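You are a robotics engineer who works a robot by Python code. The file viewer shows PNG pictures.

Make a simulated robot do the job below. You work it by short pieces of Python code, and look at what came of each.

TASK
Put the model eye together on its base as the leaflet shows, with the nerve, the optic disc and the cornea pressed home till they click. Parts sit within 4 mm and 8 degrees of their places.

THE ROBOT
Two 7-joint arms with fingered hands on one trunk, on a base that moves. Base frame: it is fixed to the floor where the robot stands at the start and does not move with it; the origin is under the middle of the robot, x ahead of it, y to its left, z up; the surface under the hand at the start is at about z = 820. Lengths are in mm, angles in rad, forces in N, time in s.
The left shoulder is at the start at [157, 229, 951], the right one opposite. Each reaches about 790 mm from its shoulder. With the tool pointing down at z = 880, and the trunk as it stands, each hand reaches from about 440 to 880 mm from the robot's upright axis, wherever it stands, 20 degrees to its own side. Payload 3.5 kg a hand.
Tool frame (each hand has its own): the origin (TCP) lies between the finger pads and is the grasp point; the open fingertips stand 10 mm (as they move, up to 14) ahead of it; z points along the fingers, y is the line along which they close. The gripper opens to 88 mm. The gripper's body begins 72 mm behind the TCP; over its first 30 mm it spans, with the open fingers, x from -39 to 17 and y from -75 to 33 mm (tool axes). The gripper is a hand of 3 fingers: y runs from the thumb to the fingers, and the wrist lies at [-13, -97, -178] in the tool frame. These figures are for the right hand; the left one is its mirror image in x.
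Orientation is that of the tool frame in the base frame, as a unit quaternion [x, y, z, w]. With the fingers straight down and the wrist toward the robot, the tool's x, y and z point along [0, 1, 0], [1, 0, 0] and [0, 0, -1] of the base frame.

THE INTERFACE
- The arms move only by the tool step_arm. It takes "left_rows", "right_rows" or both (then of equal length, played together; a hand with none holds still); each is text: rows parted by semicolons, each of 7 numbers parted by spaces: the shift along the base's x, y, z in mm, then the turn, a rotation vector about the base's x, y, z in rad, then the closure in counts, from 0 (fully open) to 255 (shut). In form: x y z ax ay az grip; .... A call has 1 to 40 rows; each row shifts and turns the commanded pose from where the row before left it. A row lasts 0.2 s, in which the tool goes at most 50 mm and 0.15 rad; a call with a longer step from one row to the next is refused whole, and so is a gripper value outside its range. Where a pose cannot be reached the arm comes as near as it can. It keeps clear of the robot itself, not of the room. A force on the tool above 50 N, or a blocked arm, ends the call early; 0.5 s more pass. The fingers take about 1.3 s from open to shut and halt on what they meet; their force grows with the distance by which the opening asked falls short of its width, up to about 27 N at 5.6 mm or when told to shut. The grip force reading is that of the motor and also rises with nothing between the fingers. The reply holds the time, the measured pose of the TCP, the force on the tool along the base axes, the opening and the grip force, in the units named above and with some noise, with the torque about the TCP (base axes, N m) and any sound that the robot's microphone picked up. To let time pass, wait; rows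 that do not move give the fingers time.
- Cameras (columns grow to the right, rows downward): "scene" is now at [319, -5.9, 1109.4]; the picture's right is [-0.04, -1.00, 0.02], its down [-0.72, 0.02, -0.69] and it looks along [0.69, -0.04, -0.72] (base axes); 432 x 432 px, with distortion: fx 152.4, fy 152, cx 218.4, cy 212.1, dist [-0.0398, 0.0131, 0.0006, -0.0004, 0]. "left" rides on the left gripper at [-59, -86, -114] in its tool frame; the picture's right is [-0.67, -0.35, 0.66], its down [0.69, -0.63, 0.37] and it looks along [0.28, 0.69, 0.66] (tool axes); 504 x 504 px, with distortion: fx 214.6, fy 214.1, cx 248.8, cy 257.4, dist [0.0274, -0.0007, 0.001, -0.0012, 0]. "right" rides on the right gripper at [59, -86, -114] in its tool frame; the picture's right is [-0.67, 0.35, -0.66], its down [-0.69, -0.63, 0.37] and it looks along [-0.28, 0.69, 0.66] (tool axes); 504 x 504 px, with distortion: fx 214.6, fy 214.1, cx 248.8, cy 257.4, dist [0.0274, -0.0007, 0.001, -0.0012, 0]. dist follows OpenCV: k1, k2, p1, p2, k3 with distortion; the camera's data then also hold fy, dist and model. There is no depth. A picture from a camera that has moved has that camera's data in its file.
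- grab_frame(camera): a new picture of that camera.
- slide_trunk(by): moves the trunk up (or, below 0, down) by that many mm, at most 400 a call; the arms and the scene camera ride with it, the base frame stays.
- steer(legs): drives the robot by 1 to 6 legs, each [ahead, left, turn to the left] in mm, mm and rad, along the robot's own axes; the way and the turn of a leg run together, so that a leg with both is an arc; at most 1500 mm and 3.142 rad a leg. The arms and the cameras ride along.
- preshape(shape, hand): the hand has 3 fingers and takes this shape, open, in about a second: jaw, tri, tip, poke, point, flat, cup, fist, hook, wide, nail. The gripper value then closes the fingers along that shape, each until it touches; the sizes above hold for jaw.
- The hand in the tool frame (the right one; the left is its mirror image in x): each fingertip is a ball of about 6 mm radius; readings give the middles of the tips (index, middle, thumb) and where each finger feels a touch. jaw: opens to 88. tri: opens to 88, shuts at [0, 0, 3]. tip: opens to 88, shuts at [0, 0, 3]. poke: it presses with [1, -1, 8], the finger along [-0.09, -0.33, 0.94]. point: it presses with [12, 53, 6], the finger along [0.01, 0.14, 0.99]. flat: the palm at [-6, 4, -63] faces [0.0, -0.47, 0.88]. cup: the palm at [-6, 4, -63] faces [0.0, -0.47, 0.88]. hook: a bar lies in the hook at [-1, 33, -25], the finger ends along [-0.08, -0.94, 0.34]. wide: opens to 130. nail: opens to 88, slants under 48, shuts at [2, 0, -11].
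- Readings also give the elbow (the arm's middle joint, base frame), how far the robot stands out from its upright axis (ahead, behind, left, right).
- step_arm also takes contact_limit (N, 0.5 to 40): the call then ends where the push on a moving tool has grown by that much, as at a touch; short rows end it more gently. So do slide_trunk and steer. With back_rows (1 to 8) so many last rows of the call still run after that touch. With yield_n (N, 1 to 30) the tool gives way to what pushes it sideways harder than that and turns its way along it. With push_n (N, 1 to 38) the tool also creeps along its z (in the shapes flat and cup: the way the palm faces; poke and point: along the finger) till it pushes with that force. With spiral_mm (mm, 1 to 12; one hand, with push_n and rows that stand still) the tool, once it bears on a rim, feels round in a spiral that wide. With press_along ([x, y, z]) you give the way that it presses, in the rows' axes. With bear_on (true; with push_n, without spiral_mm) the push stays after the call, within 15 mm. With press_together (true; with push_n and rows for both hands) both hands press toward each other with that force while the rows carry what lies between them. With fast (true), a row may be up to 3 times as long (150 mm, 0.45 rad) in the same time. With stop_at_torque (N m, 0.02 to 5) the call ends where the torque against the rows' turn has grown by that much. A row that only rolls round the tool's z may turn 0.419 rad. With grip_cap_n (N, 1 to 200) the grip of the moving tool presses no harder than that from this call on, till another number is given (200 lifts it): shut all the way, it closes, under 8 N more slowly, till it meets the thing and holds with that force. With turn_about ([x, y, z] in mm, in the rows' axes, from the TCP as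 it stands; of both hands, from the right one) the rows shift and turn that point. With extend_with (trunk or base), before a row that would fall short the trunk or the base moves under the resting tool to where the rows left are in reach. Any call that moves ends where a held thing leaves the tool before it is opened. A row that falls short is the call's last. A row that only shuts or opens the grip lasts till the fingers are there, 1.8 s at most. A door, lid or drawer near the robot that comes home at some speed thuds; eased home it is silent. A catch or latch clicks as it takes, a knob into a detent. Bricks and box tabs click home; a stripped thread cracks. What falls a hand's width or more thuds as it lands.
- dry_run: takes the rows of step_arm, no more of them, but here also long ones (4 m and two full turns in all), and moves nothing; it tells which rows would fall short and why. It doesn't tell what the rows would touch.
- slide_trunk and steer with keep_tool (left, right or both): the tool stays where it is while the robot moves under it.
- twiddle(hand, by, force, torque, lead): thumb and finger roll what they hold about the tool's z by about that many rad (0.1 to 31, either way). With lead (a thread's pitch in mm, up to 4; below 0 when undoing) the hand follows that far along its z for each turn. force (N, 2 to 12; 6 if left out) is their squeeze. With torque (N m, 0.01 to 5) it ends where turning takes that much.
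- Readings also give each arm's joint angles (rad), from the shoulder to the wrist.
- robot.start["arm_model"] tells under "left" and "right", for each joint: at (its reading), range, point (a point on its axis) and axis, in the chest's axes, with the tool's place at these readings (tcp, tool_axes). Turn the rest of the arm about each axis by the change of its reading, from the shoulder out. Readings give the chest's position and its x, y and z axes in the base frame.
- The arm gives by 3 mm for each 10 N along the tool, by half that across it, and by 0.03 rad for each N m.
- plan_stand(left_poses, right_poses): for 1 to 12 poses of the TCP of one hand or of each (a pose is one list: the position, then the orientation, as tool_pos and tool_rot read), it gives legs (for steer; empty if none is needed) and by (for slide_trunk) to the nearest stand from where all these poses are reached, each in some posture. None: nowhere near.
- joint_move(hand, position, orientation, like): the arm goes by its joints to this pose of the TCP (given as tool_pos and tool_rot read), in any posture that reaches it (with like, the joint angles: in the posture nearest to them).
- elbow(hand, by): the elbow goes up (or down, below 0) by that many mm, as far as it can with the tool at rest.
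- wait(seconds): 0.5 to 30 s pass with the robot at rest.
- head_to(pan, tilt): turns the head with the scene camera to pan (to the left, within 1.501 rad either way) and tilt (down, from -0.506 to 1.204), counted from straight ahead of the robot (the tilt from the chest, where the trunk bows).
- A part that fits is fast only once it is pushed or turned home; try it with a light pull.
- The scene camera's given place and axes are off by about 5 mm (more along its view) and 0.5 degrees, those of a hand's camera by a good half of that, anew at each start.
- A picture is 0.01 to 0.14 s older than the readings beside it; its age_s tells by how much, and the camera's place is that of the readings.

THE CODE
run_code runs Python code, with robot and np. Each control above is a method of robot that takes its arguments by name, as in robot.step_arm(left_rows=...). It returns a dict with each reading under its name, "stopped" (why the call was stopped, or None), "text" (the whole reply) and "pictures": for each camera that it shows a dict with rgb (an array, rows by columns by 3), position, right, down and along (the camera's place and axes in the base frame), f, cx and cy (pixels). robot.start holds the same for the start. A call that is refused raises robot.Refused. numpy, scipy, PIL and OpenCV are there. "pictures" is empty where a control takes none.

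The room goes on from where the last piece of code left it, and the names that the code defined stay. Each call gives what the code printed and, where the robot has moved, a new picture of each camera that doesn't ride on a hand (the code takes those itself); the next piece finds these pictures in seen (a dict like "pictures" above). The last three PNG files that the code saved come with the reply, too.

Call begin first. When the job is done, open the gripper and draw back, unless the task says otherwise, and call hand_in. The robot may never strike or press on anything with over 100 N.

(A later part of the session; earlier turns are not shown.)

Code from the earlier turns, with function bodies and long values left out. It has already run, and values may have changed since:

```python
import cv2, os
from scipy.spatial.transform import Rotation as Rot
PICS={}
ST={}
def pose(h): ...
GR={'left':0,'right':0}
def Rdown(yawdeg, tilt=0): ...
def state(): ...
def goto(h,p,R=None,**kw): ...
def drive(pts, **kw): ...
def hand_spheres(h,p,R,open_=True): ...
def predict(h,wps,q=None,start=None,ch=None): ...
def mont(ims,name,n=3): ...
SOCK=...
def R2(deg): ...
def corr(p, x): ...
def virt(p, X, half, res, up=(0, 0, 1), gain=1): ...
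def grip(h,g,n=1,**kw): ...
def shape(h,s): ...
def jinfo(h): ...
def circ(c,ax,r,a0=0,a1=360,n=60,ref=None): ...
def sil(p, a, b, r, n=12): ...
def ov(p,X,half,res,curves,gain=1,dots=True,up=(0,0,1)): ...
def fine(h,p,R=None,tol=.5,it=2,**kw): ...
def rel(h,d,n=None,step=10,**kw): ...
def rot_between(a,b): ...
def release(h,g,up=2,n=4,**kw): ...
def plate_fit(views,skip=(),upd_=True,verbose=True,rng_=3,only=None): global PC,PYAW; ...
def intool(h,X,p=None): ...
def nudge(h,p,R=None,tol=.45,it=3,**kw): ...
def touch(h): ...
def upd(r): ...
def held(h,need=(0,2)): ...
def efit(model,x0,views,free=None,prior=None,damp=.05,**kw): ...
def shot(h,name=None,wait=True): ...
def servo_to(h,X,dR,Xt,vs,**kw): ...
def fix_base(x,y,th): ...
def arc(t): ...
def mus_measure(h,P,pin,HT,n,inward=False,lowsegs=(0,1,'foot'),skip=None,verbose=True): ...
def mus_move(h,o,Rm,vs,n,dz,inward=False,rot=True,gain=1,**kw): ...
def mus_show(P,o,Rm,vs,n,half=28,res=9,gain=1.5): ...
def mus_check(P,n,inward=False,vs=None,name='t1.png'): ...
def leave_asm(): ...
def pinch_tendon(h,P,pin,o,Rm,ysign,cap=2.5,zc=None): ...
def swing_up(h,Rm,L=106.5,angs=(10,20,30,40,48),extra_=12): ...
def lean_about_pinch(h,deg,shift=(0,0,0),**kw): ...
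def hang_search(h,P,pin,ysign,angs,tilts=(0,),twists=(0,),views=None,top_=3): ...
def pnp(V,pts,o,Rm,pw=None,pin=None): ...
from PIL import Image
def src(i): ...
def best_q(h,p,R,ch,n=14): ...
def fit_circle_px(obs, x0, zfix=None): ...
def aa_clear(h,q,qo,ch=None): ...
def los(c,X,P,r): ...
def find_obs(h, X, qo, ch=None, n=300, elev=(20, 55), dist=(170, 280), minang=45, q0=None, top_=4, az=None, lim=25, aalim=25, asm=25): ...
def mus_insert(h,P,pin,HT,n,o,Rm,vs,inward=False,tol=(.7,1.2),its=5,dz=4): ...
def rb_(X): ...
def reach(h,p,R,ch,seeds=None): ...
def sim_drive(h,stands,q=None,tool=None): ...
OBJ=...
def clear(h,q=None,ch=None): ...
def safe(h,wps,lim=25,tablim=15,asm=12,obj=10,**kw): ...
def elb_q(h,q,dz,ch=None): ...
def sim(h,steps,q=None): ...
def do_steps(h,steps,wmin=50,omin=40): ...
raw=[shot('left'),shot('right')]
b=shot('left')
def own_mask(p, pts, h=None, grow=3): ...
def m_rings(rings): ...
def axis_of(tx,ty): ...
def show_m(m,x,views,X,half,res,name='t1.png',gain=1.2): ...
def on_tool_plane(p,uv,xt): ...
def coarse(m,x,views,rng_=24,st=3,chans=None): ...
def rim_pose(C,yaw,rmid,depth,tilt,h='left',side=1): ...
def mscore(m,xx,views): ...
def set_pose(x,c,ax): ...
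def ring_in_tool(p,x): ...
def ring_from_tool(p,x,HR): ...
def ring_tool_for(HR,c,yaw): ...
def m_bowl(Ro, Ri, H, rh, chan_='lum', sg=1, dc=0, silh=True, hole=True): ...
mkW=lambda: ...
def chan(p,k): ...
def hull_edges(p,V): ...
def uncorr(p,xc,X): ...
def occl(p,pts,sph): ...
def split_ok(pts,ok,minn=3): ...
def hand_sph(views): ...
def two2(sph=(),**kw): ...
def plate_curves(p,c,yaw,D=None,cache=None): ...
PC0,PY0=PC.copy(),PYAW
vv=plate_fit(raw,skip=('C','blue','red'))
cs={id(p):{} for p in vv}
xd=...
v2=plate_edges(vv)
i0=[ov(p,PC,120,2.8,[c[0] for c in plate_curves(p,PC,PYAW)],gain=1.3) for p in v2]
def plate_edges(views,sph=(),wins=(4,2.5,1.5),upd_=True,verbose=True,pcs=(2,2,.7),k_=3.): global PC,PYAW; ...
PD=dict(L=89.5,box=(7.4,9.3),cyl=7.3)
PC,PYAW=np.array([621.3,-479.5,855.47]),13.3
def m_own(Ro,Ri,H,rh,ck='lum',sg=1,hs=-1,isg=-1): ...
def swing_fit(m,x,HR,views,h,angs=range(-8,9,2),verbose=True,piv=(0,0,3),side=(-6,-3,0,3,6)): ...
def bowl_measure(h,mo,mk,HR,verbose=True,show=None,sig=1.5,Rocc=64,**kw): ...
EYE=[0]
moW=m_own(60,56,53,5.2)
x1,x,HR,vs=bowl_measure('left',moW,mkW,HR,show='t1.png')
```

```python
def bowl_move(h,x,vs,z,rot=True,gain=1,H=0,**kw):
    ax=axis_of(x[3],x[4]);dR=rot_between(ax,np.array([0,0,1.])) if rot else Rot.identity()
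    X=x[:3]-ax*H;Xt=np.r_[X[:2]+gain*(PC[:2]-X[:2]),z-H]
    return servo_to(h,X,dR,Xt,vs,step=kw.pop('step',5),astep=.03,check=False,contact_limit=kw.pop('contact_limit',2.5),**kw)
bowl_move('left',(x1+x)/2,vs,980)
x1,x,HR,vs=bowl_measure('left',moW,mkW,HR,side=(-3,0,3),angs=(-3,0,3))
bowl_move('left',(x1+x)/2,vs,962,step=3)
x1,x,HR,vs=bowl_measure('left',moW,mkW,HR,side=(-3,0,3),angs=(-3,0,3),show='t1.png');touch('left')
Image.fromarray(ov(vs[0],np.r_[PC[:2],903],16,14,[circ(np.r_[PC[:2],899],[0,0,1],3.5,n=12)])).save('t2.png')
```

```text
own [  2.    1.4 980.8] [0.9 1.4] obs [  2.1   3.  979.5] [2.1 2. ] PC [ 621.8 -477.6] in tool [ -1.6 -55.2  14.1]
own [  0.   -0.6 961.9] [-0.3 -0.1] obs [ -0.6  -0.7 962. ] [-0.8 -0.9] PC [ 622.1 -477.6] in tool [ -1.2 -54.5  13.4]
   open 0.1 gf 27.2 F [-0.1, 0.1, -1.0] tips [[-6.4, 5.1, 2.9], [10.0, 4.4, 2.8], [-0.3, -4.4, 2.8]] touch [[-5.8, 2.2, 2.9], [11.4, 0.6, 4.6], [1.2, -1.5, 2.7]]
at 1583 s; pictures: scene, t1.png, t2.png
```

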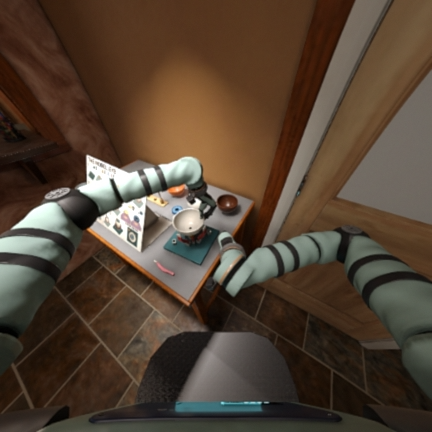

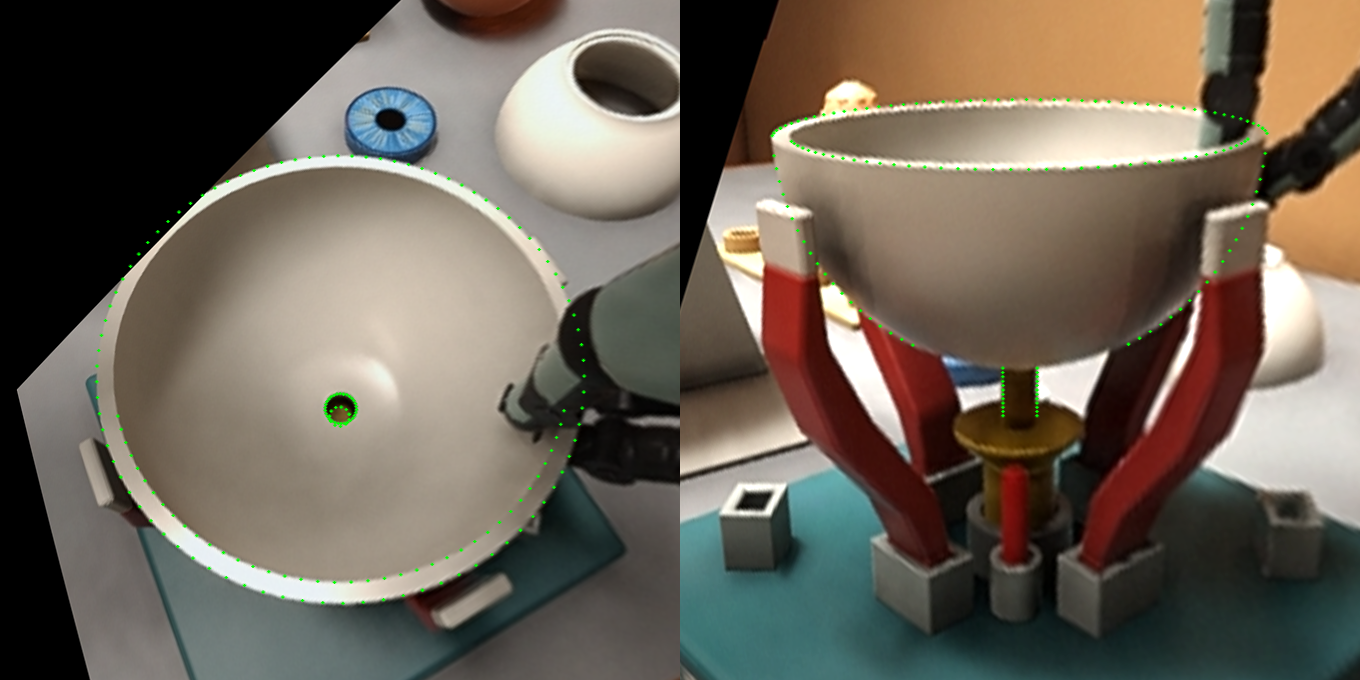

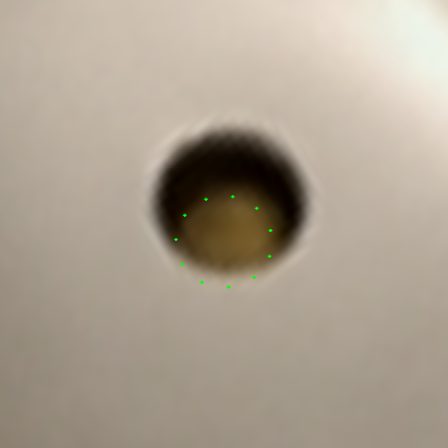

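```python
r=rel('left',[0,0,-12],step=1.5,contact_limit=2)
x1,x,HR,vs=bowl_measure('left',moW,mkW,HR,side=(-3,0,3),angs=(-6,-3,0,3,6));touch('left')
if not r['stopped'] and np.abs(x1[3:5]).max()<3.5:
    r=rel('left',[0,0,-((x1[2]+x[2])/2-938.5)],step=1.5,contact_limit=2)
    x1,x,HR,vs=bowl_measure('left',moW,mkW,HR,side=(-3,0,3),angs=(-6,-3,0,3,6),show='t1.png');touch('left')
Image.fromarray(ov(vs[0],np.r_[PC[:2],895],16,14,[circ(np.r_[PC[:2],899],[0,0,1],3.5,n=12)])).save('t2.png')
```

```text
own [  0.4  -1.1 950. ] [-0.3 -1.9] obs [  3.5  -0.6 949.5] [4.8 1.6] PC [ 621.8 -476.9] in tool [ -0.2 -55.1  13.2]
   open 0.1 gf 27.1 F [0.1, -0.6, -1.0] tips [[-5.6, 4.3, 3.6], [7.9, 5.5, 3.7], [-0.3, -4.4, 2.8]] touch [[-5.8, 0.9, 2.9], [8.0, 1.8, 4.2], [0.5, -2.2, 2.0]]
own [  2.3   3.1 940.3] [3.  3.1] obs [  2.6   2.3 940.3] [2.8 2.2] PC [ 621.8 -477. ] in tool [  3.7 -55.8  12.5]
   open 0.1 gf 27.5 F [0.5, 0.6, -0.1] tips [[-5.6, 4.3, 3.6], [7.9, 5.5, 3.7], [-0.8, -4.9, 3.0]] touch [[-5.5, 1.4, 3.1], [8.0, 1.9, 4.2], [-0.5, -2.0, 1.9]]
at 1589 s; pictures: scene, t1.png, t2.png
```

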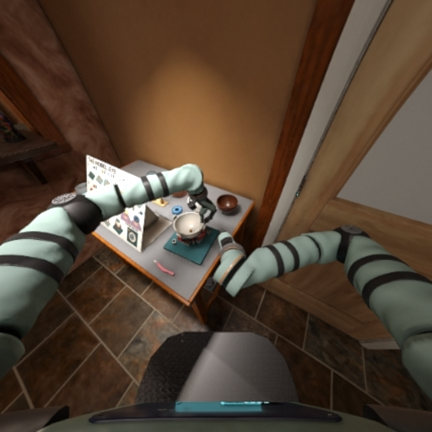

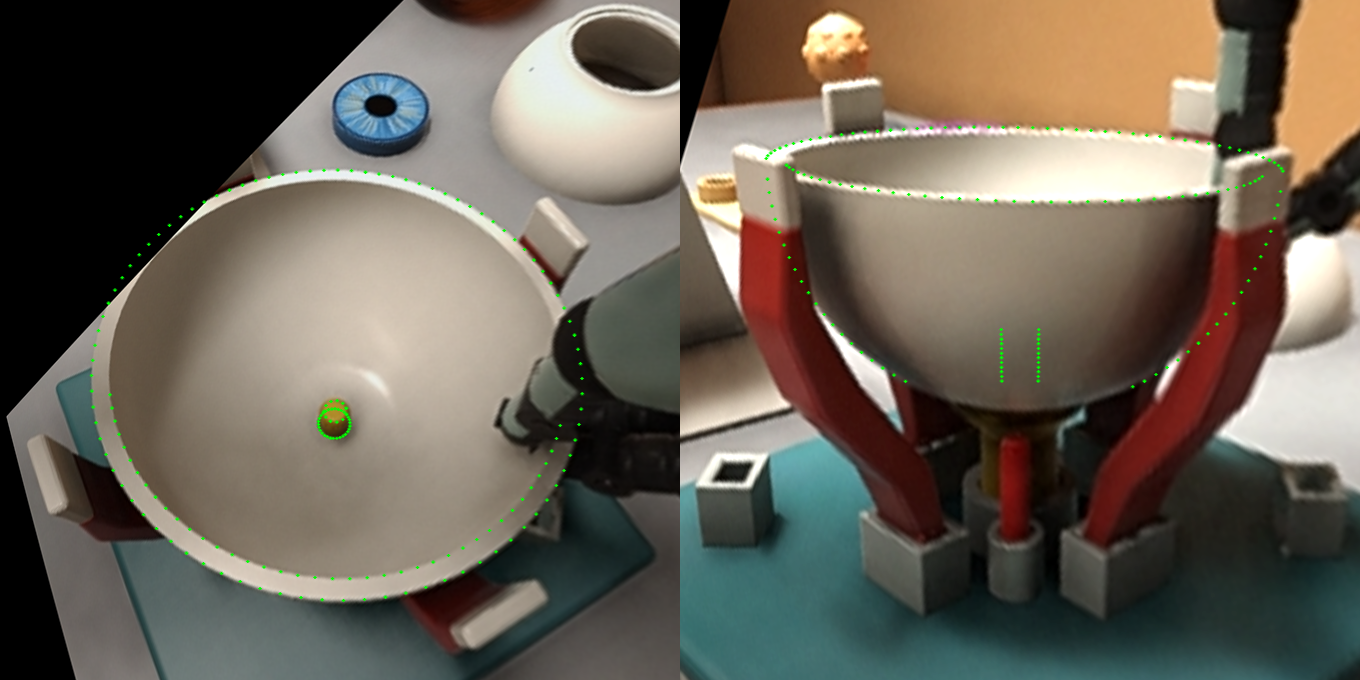

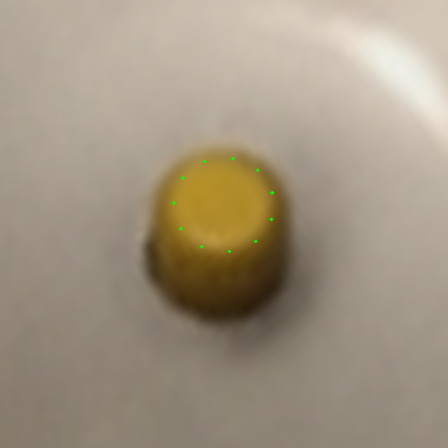

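```python
release('left',195,up=0,n=6);state();touch('left')
rel('left',[0,0,40],step=5,contact_limit=2.5);touch('left')
def seated(mo,mk,z,show='t1.png',sph=None):
    vs=two2(sph or [(np.r_[PC[:2],939],63)],verbose=False);x0=np.r_[PC[:2],z,0,0];m1=mk()
    mm=lambda x,p:(mo(x,p) if (p['position']-x0[:3])[2]/np.linalg.norm(p['position']-x0[:3])>.6 else m1(x,p))
    x=efit(mm,x0,vs,wins=(5,3,1.5),verbose=False);print('seated',(x[:3]-np.r_[PC[:2],0]).round(1),'tilt',x[3:5].round(1),'PC',PC[:2].round(1),round(PYAW,1))
    if show: mont([ov(p,x[:3]-[0,0,20],85,4,[c[0] for c in mm(x,p)],gain=1.1) for p in vs],show,2)
    return x,vs
EYE=[1];x,vs=seated(m_own(60,56,53,5.2,hs=0),mkW,939)
```

```text
open 19.6 gf 0.0 F [-0.3, -0.3, -0.3] tips [[-4.8, 15.7, 2.6], [9.2, 16.6, 3.8], [-0.7, -17.0, 2.8]] touch None
   open 19.6 gf 0.0 F [1.1, 0.2, -0.2] tips [[-4.8, 15.7, 2.6], [9.2, 16.6, 3.8], [-0.7, -17.0, 2.8]] touch None
seated [ -0.7  -0.2 939. ] tilt [-0.8 -0.8] PC [ 622.6 -477.5] 13.2
at 1594 s; pictures: scene, t1.png
```

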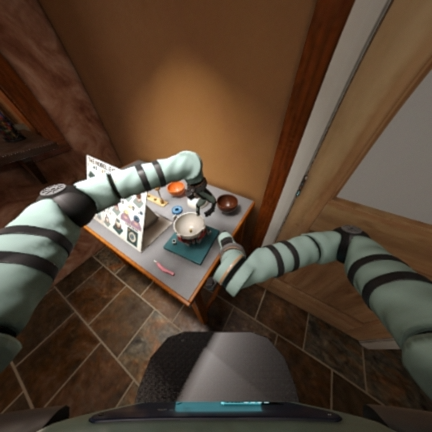

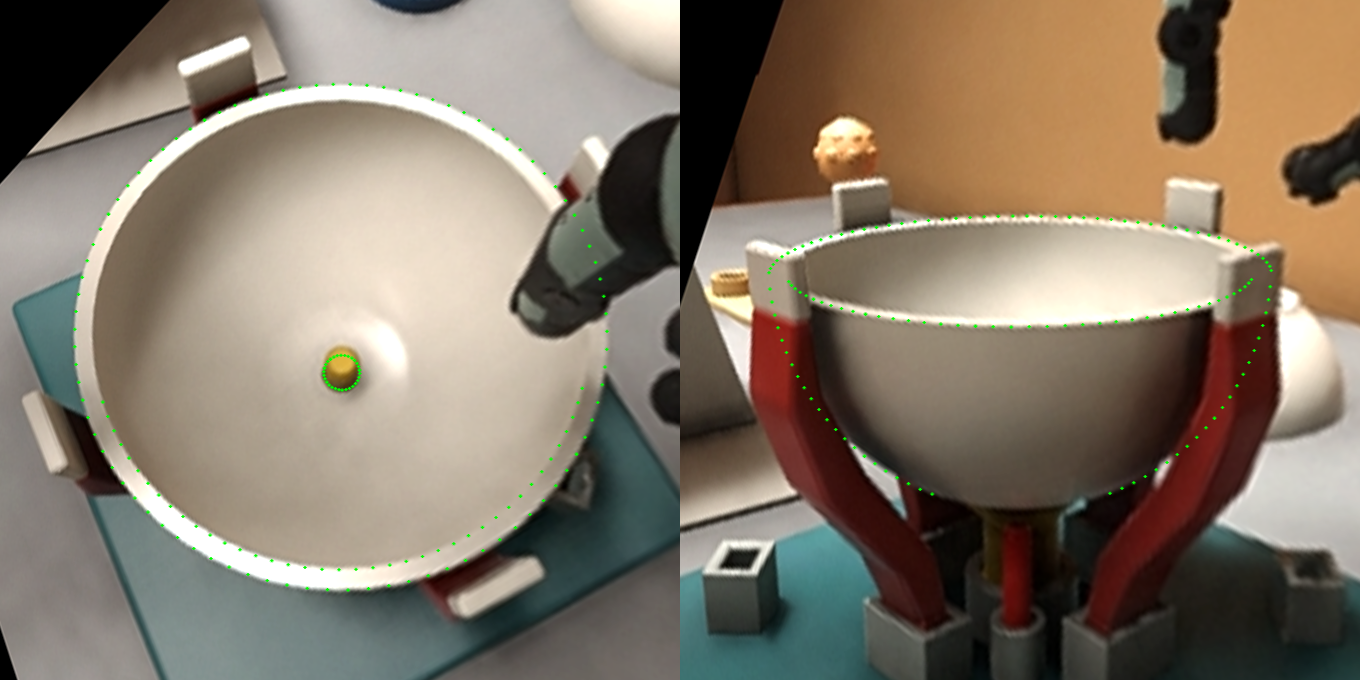

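```python
safe('left',[(pose('left')[0]+[0,0,60],pose('left')[1]),([520,-520,1160],Rdown(10,10))],asm=-5)
safe('right',[(pose('right')[0]+[20,-30,100],pose('right')[1]),([740,-620,1100],Rdown(90,10))])
drive([('t',50)]);fix_base(285,-865,50);jinfo('right');jinfo('left')
shape('right','wide');grip('right',20,n=3)
safe('right',[([840,-520,1010],Rdown(75,5))]);jinfo('right');a=shot('right')
safe('right',[([872,-482,950],Rdown(110,0))]);jinfo('right');b=shot('right')
PICS['br2'],PICS['br3']=a,b
mont([virt(p,[876,-480,860],80,4,gain=1.6)[0] for p in (a,b)],'t1.png',2)
```

```text
base [284.9, -878.8, 0.874] stopped None out [548.0, 259.0, 544.0, 477.0]
base [285.1, -865.1, 0.871] stopped None out [549.0, 264.0, 545.0, 476.0]
right pos [675.7, -514.4, 1100.7] q [1.189, 0.876, -0.639, 1.859, 1.707, -1.426, 0.607] elb [790.1, -890.4, 1139.8] {'leaf': 141, 'wall': 92, 'tab': 261, 'counter': 907, 'asm': 134, 'obj': 261}
left pos [439.9, -465.4, 1161.6] q [1.627, 1.464, -0.995, 2.409, 1.754, -1.34, 1.372] elb [51.4, -396.8, 1290.1] {'leaf': 168, 'wall': 492, 'tab': 321, 'counter': 740, 'asm': 217, 'obj': 382}
right pos [842.5, -522.0, 1010.5] q [1.072, 0.904, -0.668, 1.522, 1.456, -1.328, 0.639] elb [791.7, -914.6, 1114.4] {'leaf': 279, 'wall': 65, 'tab': 209, 'counter': 963, 'asm': 154, 'obj': 133}
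Traceback (most recent call last):
  File "code223", line 6, in <module>
    safe('right',[([872,-482,950],Rdown(110,0))]);jinfo('right');b=shot('right')
    ~~~~^^^^^^^^^^^^^^^^^^^^^^^^^^^^^^^^^^^^^^^^^
  File "code180", line 12, in safe
    if min(w['leaf'],w['wall'],w['counter'])<lim or w['tab']<tablim or w['asm']<asm or w['obj']<obj: raise RuntimeError('clearance '+str(w))
                                                                                                     ^^^^^^^^^^^^^^^^^^^^^^^^^^^^^^^^^^^^^^^
RuntimeError: clearance {'leaf': 263, 'wall': 20, 'tab': 143, 'counter': 932, 'asm': 149, 'obj': 65, 'err': 0.001}
at 1607 s; pictures: scene
```

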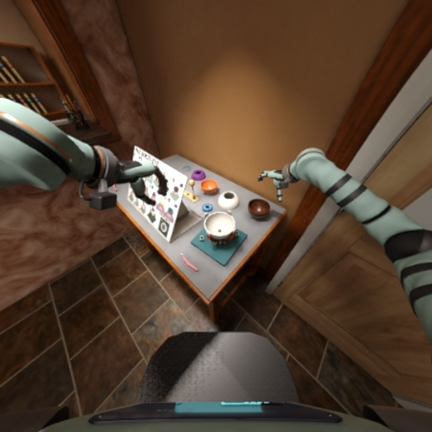

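```python
Rp=Rdown(60);safe('right',[([876,-480,935],Rp)]);jinfo('right');b=shot('right')
PICS['br2'],PICS['br3']=a,b
moB=m_rings([('red',1,(0,357)),('lum',0,(-60,60)),('red',-1)])
x0=np.array([876,-480,872,0,0,54,0,50.5,0,5.2,-49.])
x0=coarse(moB,x0,[a,b],rng_=9);xB=efit(moB,x0,[a,b],free=[0,1,2,5,7,9,10],wins=(6,4,2,1.5),gmin=2.5)
show_m(moB,xB,[a,b],[876,-480,860],80,4,gain=1.7)
```

```text
right pos [872.9, -480.1, 934.3] q [1.138, 0.681, -0.766, 1.145, 1.232, -1.272, 0.764] elb [761.0, -849.5, 1096.9] {'leaf': 239, 'wall': 71, 'tab': 131, 'counter': 947, 'asm': 105, 'obj': 53}
fit [ 871.44 -479.89  881.09    0.      0.     53.92    0.     51.1     0.      5.12  -56.83] n 410 med 0.26 sd [0.21 0.13 0.42 0.13 0.12 0.05 0.24]
at 1608 s; pictures: scene, t1.png
```

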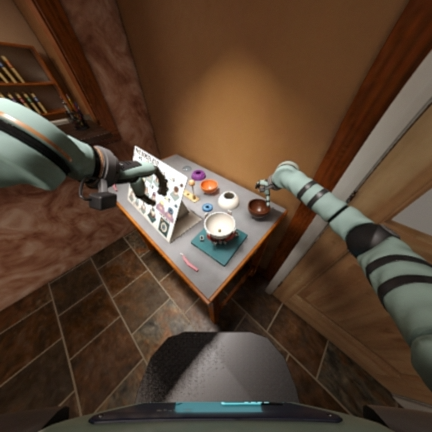

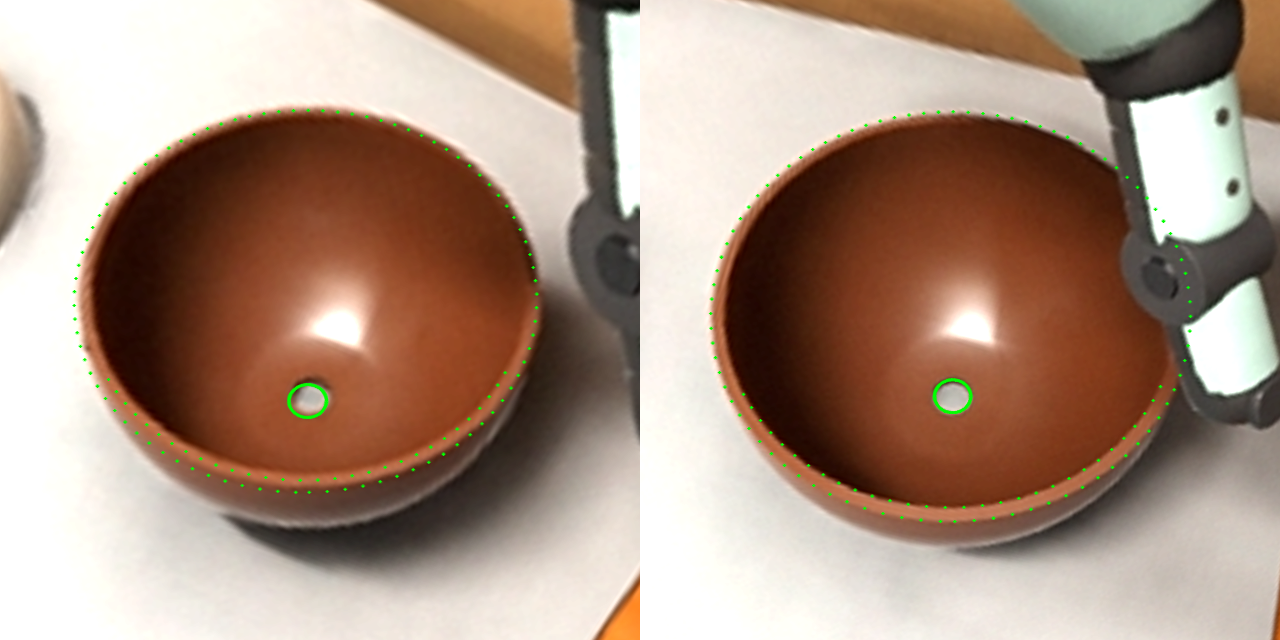

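```python
def m_brown(x,p,ck='red'):
    # cx,cy,zrim,Ro,Ri,Rs,zc,rh
    c=np.array(x[:3]);ax=np.array([0,0,1.]);v=p['position']-c;cs=np.r_[x[:2],x[6]];w=p['position']-cs;D=np.linalg.norm(w);w=w/D;k=x[5]/D
    return [(circ(c,ax,x[3],100,260,40,v),ck,1),(circ(c,ax,x[4],-60,60,30,v),'lum',-1),(circ(cs+w*x[5]*k,w,x[5]*np.sqrt(1-k*k),125,235,30,ax),ck,1),(circ(np.r_[x[:2],823.8],ax,x[7],-100,100,20,v),ck,-1)]
res=[];ims=[]
for p in (a,b,PICS['br1']):
    x0=np.array([871.5,-480,880,54,51,55,873,5.3]);x0=coarse(m_brown,x0,[p],rng_=6,st=1.5);x=efit(m_brown,x0,[p],free=[0,1,2,3,4,5,6],wins=(4,2,1.5),gmin=2.5,prior=lambda x:[(x[3]-x[4]-3.5)*2]);res.append(x)
    ims.append(ov(p,[872,-480,860],70,4,[c[0] for c in m_brown(x,p)],gain=1.7))
mont(ims,'t1.png',3)
```

```text
fit [ 873.57 -478.96  879.75   54.72   51.29   52.96  868.51    5.3 ] n 124 med 0.12 sd [0.16 0.17 0.38 0.18 0.12 0.77 2.22]
code225:4: RuntimeWarning: invalid value encountered in sqrt
  return [(circ(c,ax,x[3],100,260,40,v),ck,1),(circ(c,ax,x[4],-60,60,30,v),'lum',-1),(circ(cs+w*x[5]*k,w,x[5]*np.sqrt(1-k*k),125,235,30,ax),ck,1),(circ(np.r_[x[:2],823.8],ax,x[7],-100,100,20,v),ck,-1)]
fit [ 871.63 -479.74  879.68   54.45   51.01   53.43  869.37    5.3 ] n 121 med 0.12 sd [0.14 0.09 0.33 0.18 0.1  0.34 1.42]
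fit [ 872.92 -479.68  879.26   54.19   50.71   53.34  872.25    5.3 ] n 105 med 0.08 sd [0.24 0.14 0.49 0.2  0.18 0.58 1.65]
at 1608 s; pictures: t1.png
```

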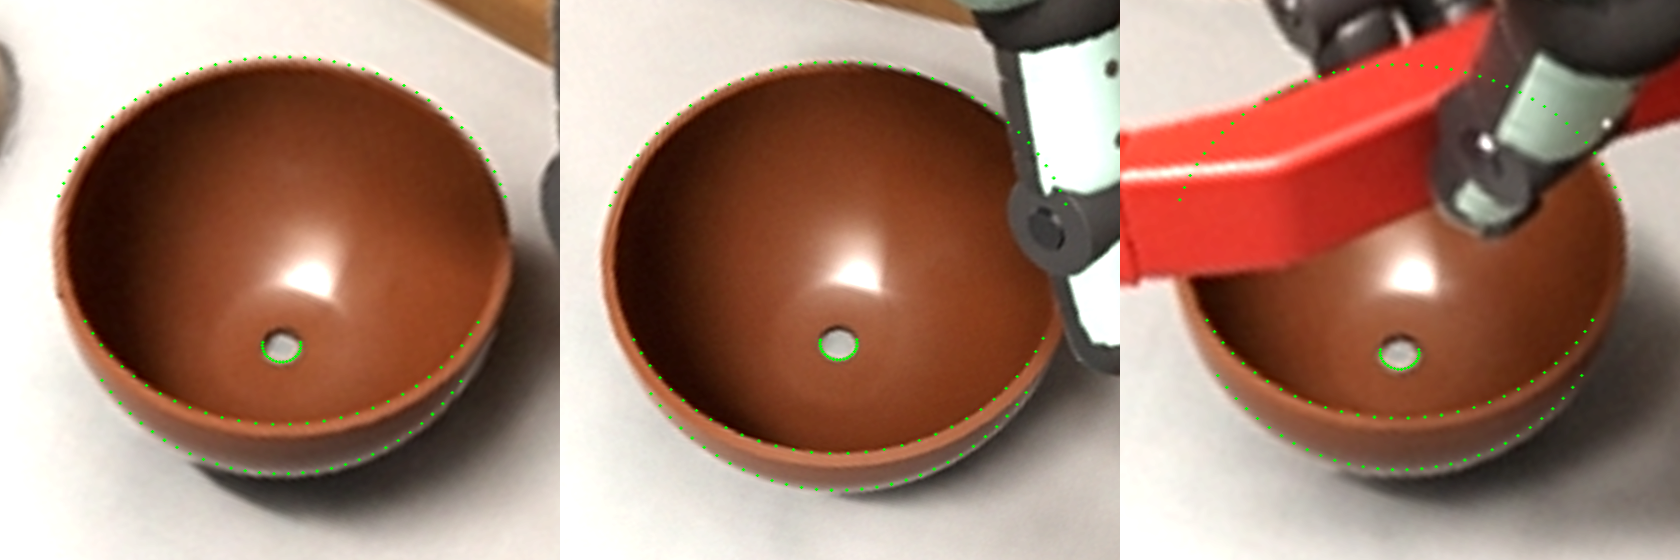

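```python
OSK={'brown'};xB=res[1].copy();grip('right',12,n=3);off=np.array([-1,0,0.])
fine('right',np.r_[xB[:2],892]-Rp.apply(off),Rp,step=8);b=shot('right');xB=efit(m_brown,xB,[b],free=[0,1],wins=(4,2,1.5),gmin=2.5);C=xB[:3].copy();print(intool('right',C),ST['right_fingertips'])
r=goto('right',np.r_[C[:2],880]-Rp.apply(off),Rp,step=3,contact_limit=2);nudge('right',np.r_[C[:2],878]-Rp.apply(off),Rp,it=2,contact_limit=2)
r=goto('right',np.r_[C[:2],868.5]-Rp.apply(off),Rp,step=2,contact_limit=2);state();touch('right');print(intool('right',C));jinfo('right')
grip('right',255,n=4,grip_cap_n=10);state();touch('right')
moB=m_own(54.5,51,55.8,5.3,ck='red',hs=0)
b=shot('right');x=efit(moB,np.r_[C,0,0],[b],wins=(5,3,1.5),gmin=2.5);show_m(moB,x,[b],C,90,4,gain=1.6)
```

```text
fit [ 872.35 -480.12  879.68   54.45   51.01   53.43  869.37    5.3 ] n 104 med 0.11 sd [0.05 0.07]
[-2.26  -0.114 12.407] [[5.0, 68.1, -10.0], [-9.1, 68.7, -8.2], [0.6, -67.8, -10.3]]
   open 123.6 gf 0.0 F [-0.3, 0.1, -0.8] tips [[5.0, 68.1, -10.0], [-9.1, 68.7, -8.2], [0.6, -67.8, -10.3]] touch None
[ -0.372   0.489 -11.09 ]
right pos [871.7, -480.4, 868.6] q [1.07, 0.607, -0.791, 1.035, 1.131, -1.112, 0.698] elb [751.9, -846.7, 1069.6] {'leaf': 251, 'wall': 76, 'tab': 66, 'counter': 954, 'asm': 67, 'obj': 62}
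   open 105.5 gf 10.5 F [0.3, 0.0, 0.3] tips [[5.7, 58.0, -3.0], [-9.4, 56.2, -0.5], [-0.1, -59.1, -3.5]] touch [[6.1, 51.7, -8.1], [-8.6, 52.1, 0.0], [0.1, -53.3, -10.6]]
fit [ 873.02 -481.13  878.19   -0.49   -0.35] n 116 med 0.3 sd [0.1  0.09 0.16 0.13 0.18]
at 1620 s; pictures: scene, t1.png
```

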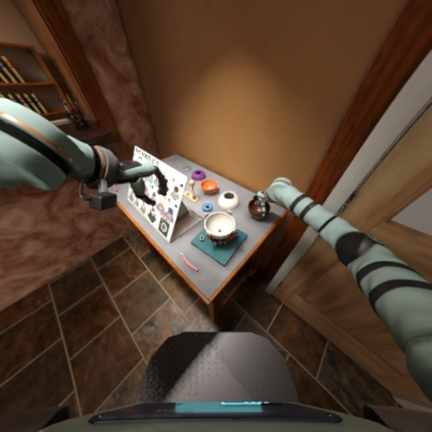

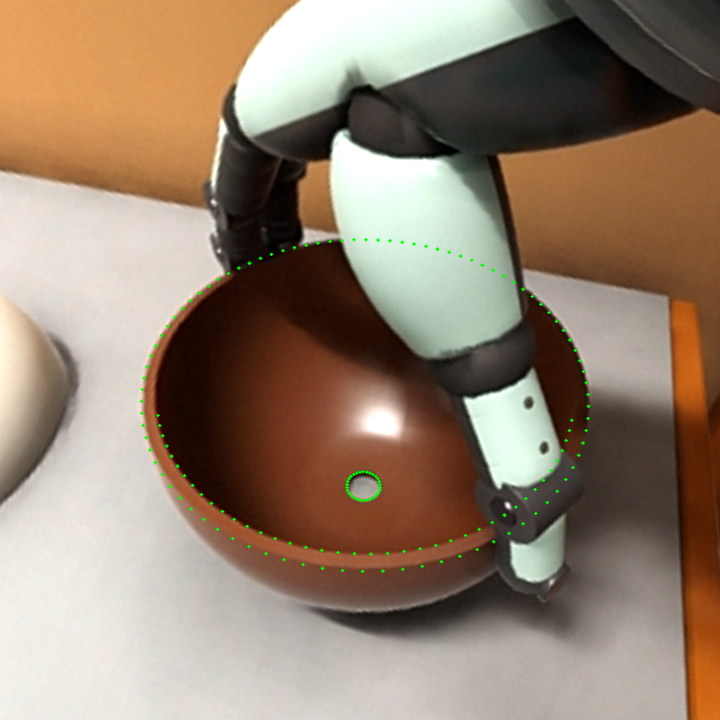

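```python
def m_own(Ro,Ri,H,rh,ck='lum',sg=1,hs=-1,isg=-1,oarc=(0,356),hk='lum',harc=(0,350)):
    def m(x,p):
        ax=axis_of(x[3],x[4]);c=np.array(x[:3]);v=p['position']-c;ref=v-ax*(v@ax)
        return [(circ(c,ax,Ro,*oarc,70,ref),ck,sg),(circ(c,ax,Ri,-70,70,40,ref),'lum',isg),(circ(c-ax*H,ax,rh,*harc,24,ref),hk,hs)]
    return m
moB=m_own(54.5,51,55.8,5.3,ck='red',oarc=(85,275),hk='red',harc=(-110,110))
x=efit(moB,np.r_[C,0,0],[b],wins=(5,3,1.5),gmin=2.5);HR=ring_in_tool(b,x);print(HR)
rel('right',[0,0,15],step=2.5);touch('right')
for i in range(2):
    b=shot('right');x,HR=swing_fit(moB,np.zeros(5),HR,[b],'right',angs=(-4,0,4),side=(-4,0,4),piv=(0,0,-8));upd(robot.wait(seconds=4));touch('right')
show_m(moB,x,[b],x[:3],90,4,gain=1.6)
```

```text
fit [ 872.83 -481.17  878.39   -0.63   -0.3 ] n 101 med 0.18 sd [0.09 0.11 0.15 0.12 0.14]
(array([-2.757, -2.196, -8.495]), array([ 0.012, -0.016, -1.   ]))
   open 103.4 gf 9.8 F [0.4, -0.1, -0.6] tips [[4.4, 57.3, -2.8], [-9.2, 55.4, 1.1], [-0.3, -59.8, -4.1]] touch [[6.3, 51.9, -8.8], [-8.2, 51.9, -1.7], [-0.1, -54.8, -8.7]]
score 16.8 x [ 872.2 -481.2  894.2   -1.4    0.1] in tool [ -1.2  -0.9 -10.5] axis about x -0.9 about y 1.5
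   open 104.8 gf 10.6 F [-0.2, 0.2, -0.9] tips [[6.0, 57.6, -3.3], [-9.2, 56.4, 1.0], [1.0, -59.0, -3.9]] touch [[5.6, 53.0, -8.9], [-7.7, 52.7, -0.4], [0.1, -54.0, -8.1]]
score 17.1 x [ 872.6 -479.9  894.2   -1.5    0. ] in tool [ -1.1   0.4 -10.5] axis about x -1.1 about y 1.6
   open 104.8 gf 10.1 F [0.2, -0.1, -1.4] tips [[6.0, 57.6, -3.3], [-9.2, 56.4, 1.0], [1.0, -59.0, -3.9]] touch [[6.1, 53.8, -8.8], [-8.2, 53.2, -0.8], [-0.4, -54.2, -9.2]]
at 1631 s; pictures: scene, t1.png
```

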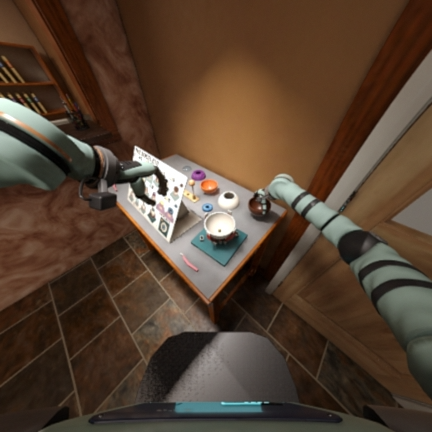

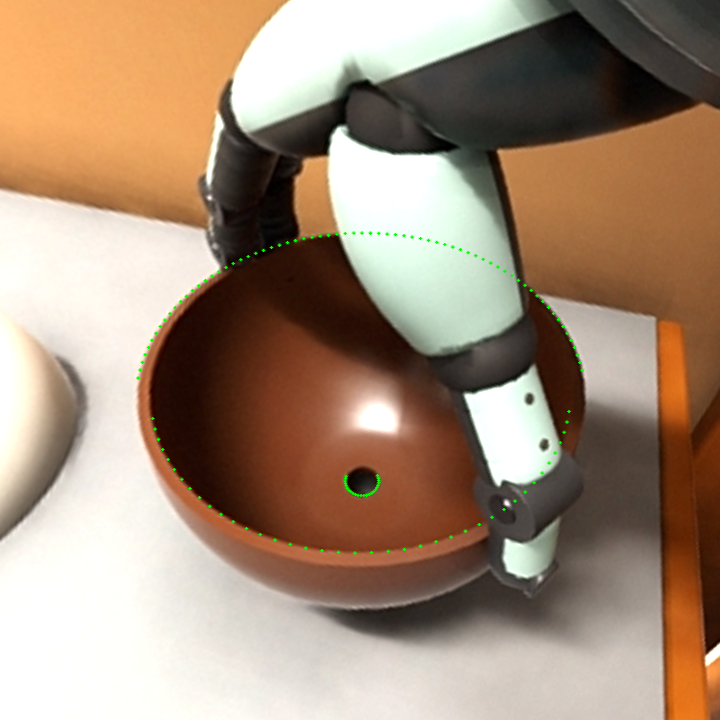

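```python
del OBJ['brown'];OSK=set()
p_,R_=ring_tool_for(HR,np.r_[PC[:2],1035],58)
safe('right',[([860,-482,1030],Rp),(p_,R_)],step=20);held('right');jinfo('right')
p1,R1=ring_tool_for(HR,np.r_[PC[:2],958],58);w,qw=predict('right',[(p1,R1)]);print(w)
out=find_obs('left',np.r_[PC[:2],930],qw,n=250,top_=5,elev=(15,40),dist=(230,320),az=(175,40),rmax=160,minang=35,lim=35,aalim=35)
```

```text
open 104.3 gf 10.2 F [-0.4, -0.4, -1.1] tips [[6.0, 57.6, -3.3], [-9.2, 56.4, 1.0], [-0.5, -58.4, -3.5]] touch [[6.4, 53.2, -9.1], [-8.8, 53.3, -0.8], [0.0, -53.3, -8.3]]
right pos [622.2, -477.5, 1026.7] q [1.33, 0.56, -0.937, 1.796, 1.442, -1.979, 1.829] elb [742.4, -796.4, 1131.9] {'leaf': 103, 'wall': 141, 'tab': 219, 'counter': 872, 'asm': 59, 'obj': 203}
{'leaf': 110, 'wall': 145, 'tab': 139, 'counter': 872, 'asm': -12, 'obj': 153, 'err': 0.0}
107 [ 498. -433.  946.] {'yaw': 20, 'tilt': 34, 'lean': -11, 'uv': array([319., 227.]), 'd': 257, 'el': 16, 'az': -172, 'ang': 39, 'aa': 67, 'leaf': 65, 'wall': 448, 'tab': 118, 'counter': 750, 'asm': 26, 'obj': 226}
102 [ 499. -441.  962.] {'yaw': 21, 'tilt': 37, 'lean': -10, 'uv': array([326., 241.]), 'd': 261, 'el': 17, 'az': -168, 'ang': 37, 'aa': 54, 'leaf': 73, 'wall': 450, 'tab': 121, 'counter': 771, 'asm': 35, 'obj': 241}
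102 [ 474. -401. 1005.] {'yaw': -10, 'tilt': 42, 'lean': 5, 'uv': array([344., 255.]), 'd': 312, 'el': 18, 'az': 174, 'ang': 42, 'aa': 77, 'leaf': 70, 'wall': 473, 'tab': 170, 'counter': 696, 'asm': 91, 'obj': 276}
100 [ 477. -413. 1016.] {'yaw': 7, 'tilt': 52, 'lean': 11, 'uv': array([407., 251.]), 'd': 279, 'el': 16, 'az': -173, 'ang': 39, 'aa': 64, 'leaf': 79, 'wall': 476, 'tab': 76, 'counter': 807, 'asm': 107, 'obj': 285}
99 [ 495. -417.  979.] {'yaw': -21, 'tilt': 31, 'lean': 16, 'uv': array([302., 241.]), 'd': 287, 'el': 17, 'az': 176, 'ang': 42, 'aa': 50, 'leaf': 69, 'wall': 452, 'tab': 153, 'counter': 698, 'asm': 45, 'obj': 253}
at 1636 s; pictures: scene
```

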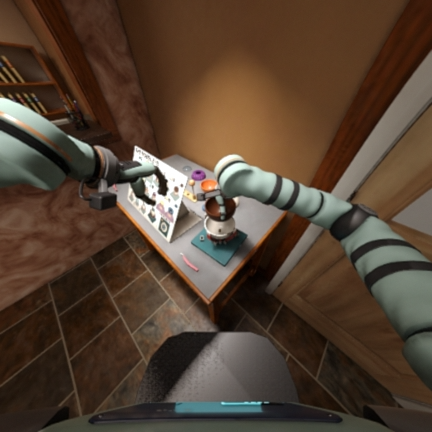

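```python
_,po,RO,qo,_=out[2];OBS_L=(po-np.r_[PC[:2],0],RO)
shape('left','fist');safe('left',[(po+[-30,-30,90],RO),(po,RO)]);jinfo('left')
mkB=lambda:m_bowl(54.5,51,55.8,5.3,chan_='red',sg=0,dc=-6.5)
p_,R_=ring_tool_for(HR,np.r_[PC[:2],1005],58);safe('right',[(p_,R_)],step=8)
x1,x,HR,vs=bowl_measure('right',moB,mkB,HR,side=(-3,0,3),angs=(-3,0,3),piv=(0,0,-8),Rocc=58,show='t1.png')
```

```text
left pos [476.2, -398.8, 1003.7] q [0.874, 1.395, -1.094, 2.068, 0.724, 0.136, 0.456] elb [13.6, -397.7, 1163.6] {'leaf': 71, 'wall': 474, 'tab': 169, 'counter': 697, 'asm': 91, 'obj': 277}
own [   0.2   -0.9 1003. ] [-1.   0.6] obs [  -2.    -0.1 1003.7] [0.4 0.9] PC [ 622.7 -477.4] in tool [ -0.5  -1.2 -10.6]
at 1643 s; pictures: scene, t1.png
```

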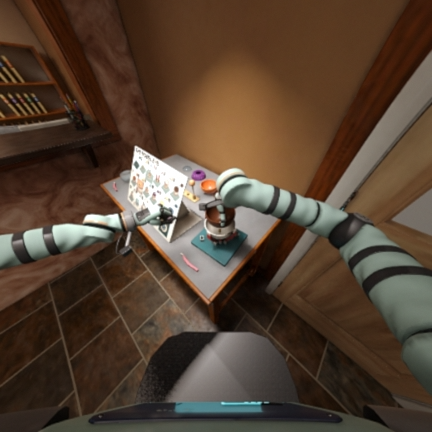

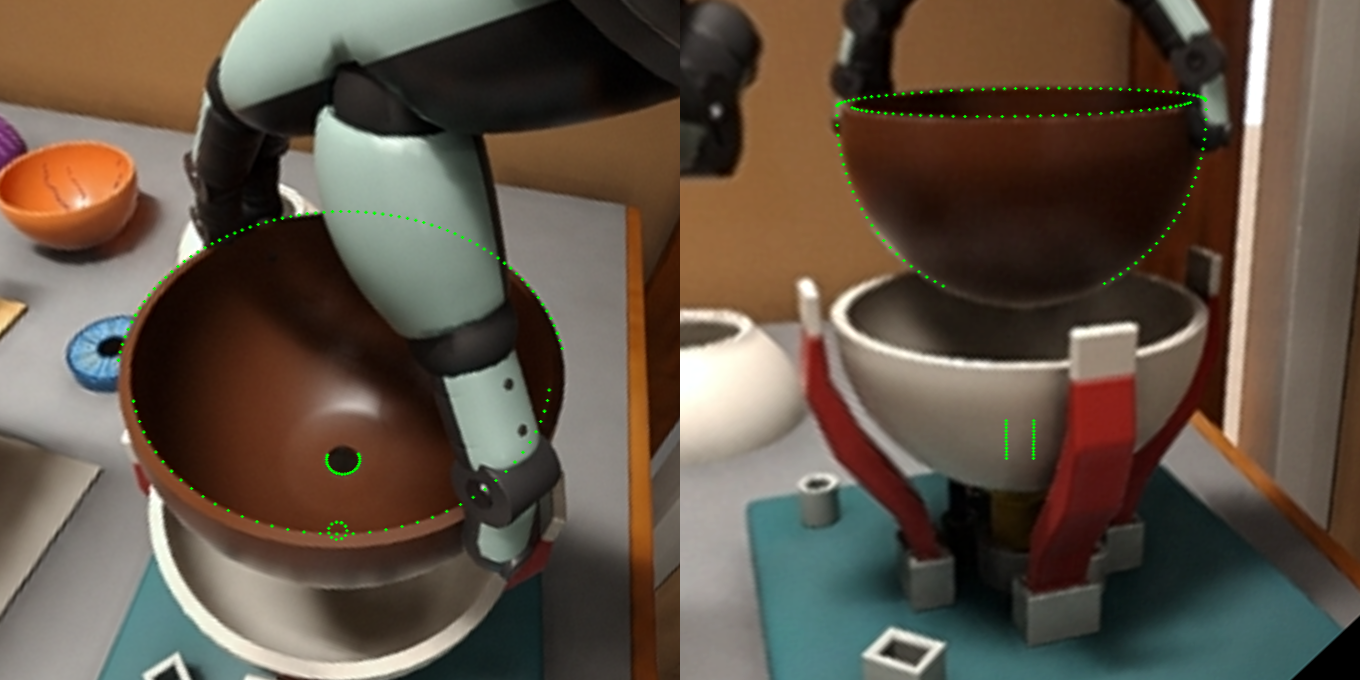

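```python
BM=dict(side=(-2,0,2),angs=(-2,0,2),piv=(0,0,-8),Rocc=58)
bowl_move('right',(2*x1+x)/3,vs,978,rot=False)
x1,x,HR,vs=bowl_measure('right',moB,mkB,HR,**BM)
bowl_move('right',(2*x1+x)/3,vs,963,step=2,gain=.8,H=30,contact_limit=2)
x1,x,HR,vs=bowl_measure('right',moB,mkB,HR,show='t1.png',**BM);touch('right')
Image.fromarray(ov(vs[1],np.r_[PC[:2],903],16,14,[circ(np.r_[PC[:2],899],[0,0,1],3.5,n=12)],gain=2.5)).save('t2.png')
```

```text
own [  1.8  -0.1 977. ] [-1.1  0.6] obs [  2.4   0.1 977.8] [0.1 0.8] PC [ 624.1 -477.2] in tool [-3.   0.6 -9.7]
own [ -1.1  -0.6 963.4] [-0.1  0.2] obs [ -1.   -0.4 964. ] [0.8 0.6] PC [ 623.9 -477.3] in tool [-1.6 -0.2 -9.8]
   open 104.3 gf 10.1 F [0.3, 0.0, -0.9] tips [[6.0, 57.6, -3.3], [-9.2, 56.4, 1.0], [-0.5, -58.4, -3.5]] touch [[5.2, 53.1, -6.9], [-9.2, 52.4, -0.6], [0.0, -54.4, -9.0]]
at 1648 s; pictures: scene, t1.png, t2.png
```

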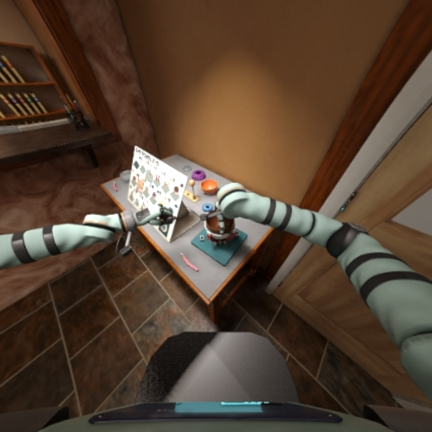

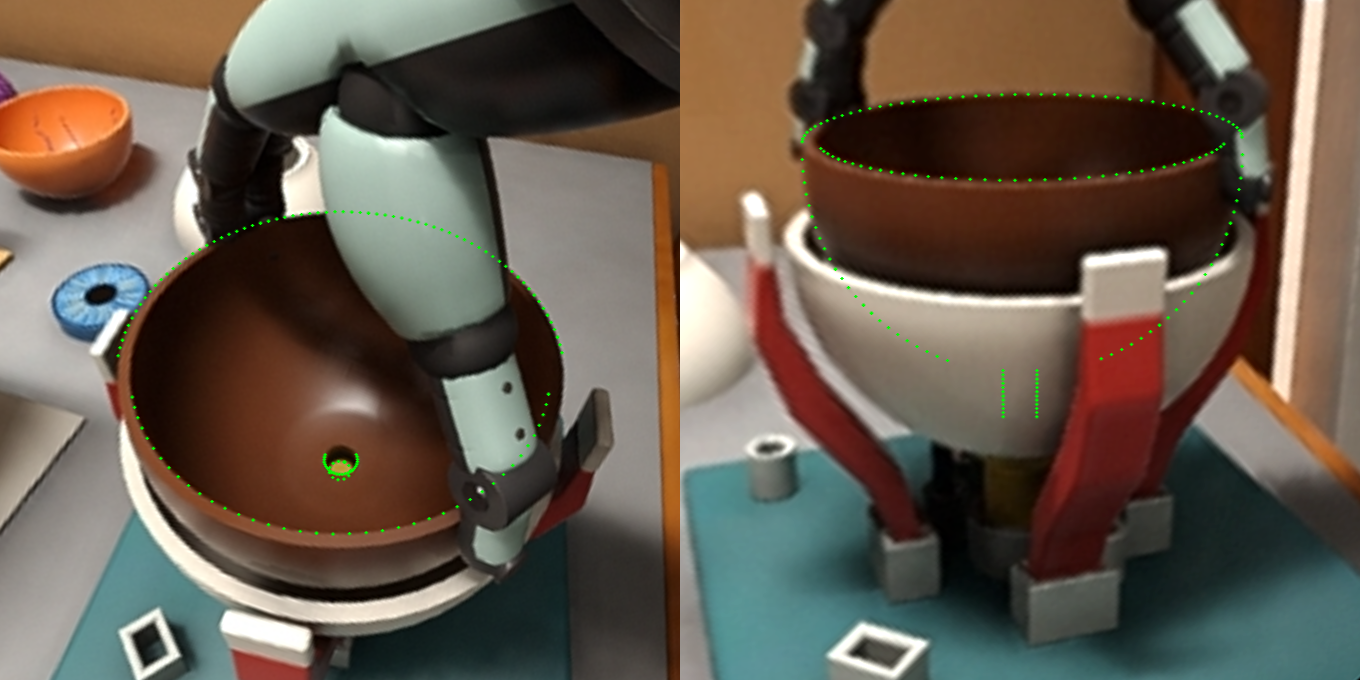

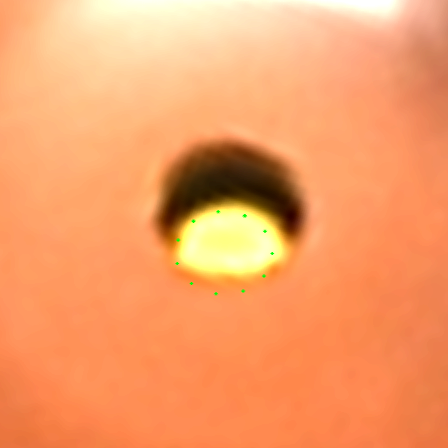

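```python
r=rel('right',[.6,.3,-8],step=1.5,contact_limit=1.5)
x1,x,HR,vs=bowl_measure('right',moB,mkB,HR,**BM);touch('right')
i1=ov(vs[1],np.r_[PC[:2],900],16,14,[circ(np.r_[PC[:2],899],[0,0,1],3.5,n=12)],gain=1.8)
if np.abs(x1[3:5]).max()<4 and x1[2]<958:
    GR['right']=45;release('right',10,up=0,n=5);state();touch('right')
    rel('right',[0,0,40],step=5,contact_limit=2.5)
    x,vs=seated(moB,mkB,945.6)
Image.fromarray(np.hstack([i1,ov(vs[1],np.r_[PC[:2],895],16,14,[circ(np.r_[PC[:2],899],[0,0,1],3.5,n=12)],gain=1.8)])).save('t2.png')
```

```text
STOPPED: stopped in row 6 (right hand): the force on the tool changed by as much as was asked; the commanded pose now lies on the row's line, as far along as the tool got
own [  0.7  -0.9 957.1] [ 1.  -0.3] obs [  1.8  -0.  957. ] [1.6 0.1] PC [ 623.2 -477.4] in tool [ -1.4  -1.8 -11.5]
   open 104.3 gf 10.0 F [-0.1, 0.4, 0.1] tips [[6.0, 57.6, -3.3], [-9.2, 56.4, 1.0], [-0.5, -58.4, -3.5]] touch [[5.7, 53.0, -7.7], [-8.1, 53.8, 0.3], [0.3, -53.1, -9.8]]
   open 125.5 gf 0.0 F [-0.2, -0.2, 0.3] tips [[5.4, 68.4, -9.6], [-9.3, 69.2, -8.9], [-1.1, -69.6, -11.2]] touch None
seated [ -0.6  -0.2 947.6] tilt [0.5 0. ] PC [ 624.2 -477.2] 13.3
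at 1655 s; pictures: scene, t1.png, t2.png
```

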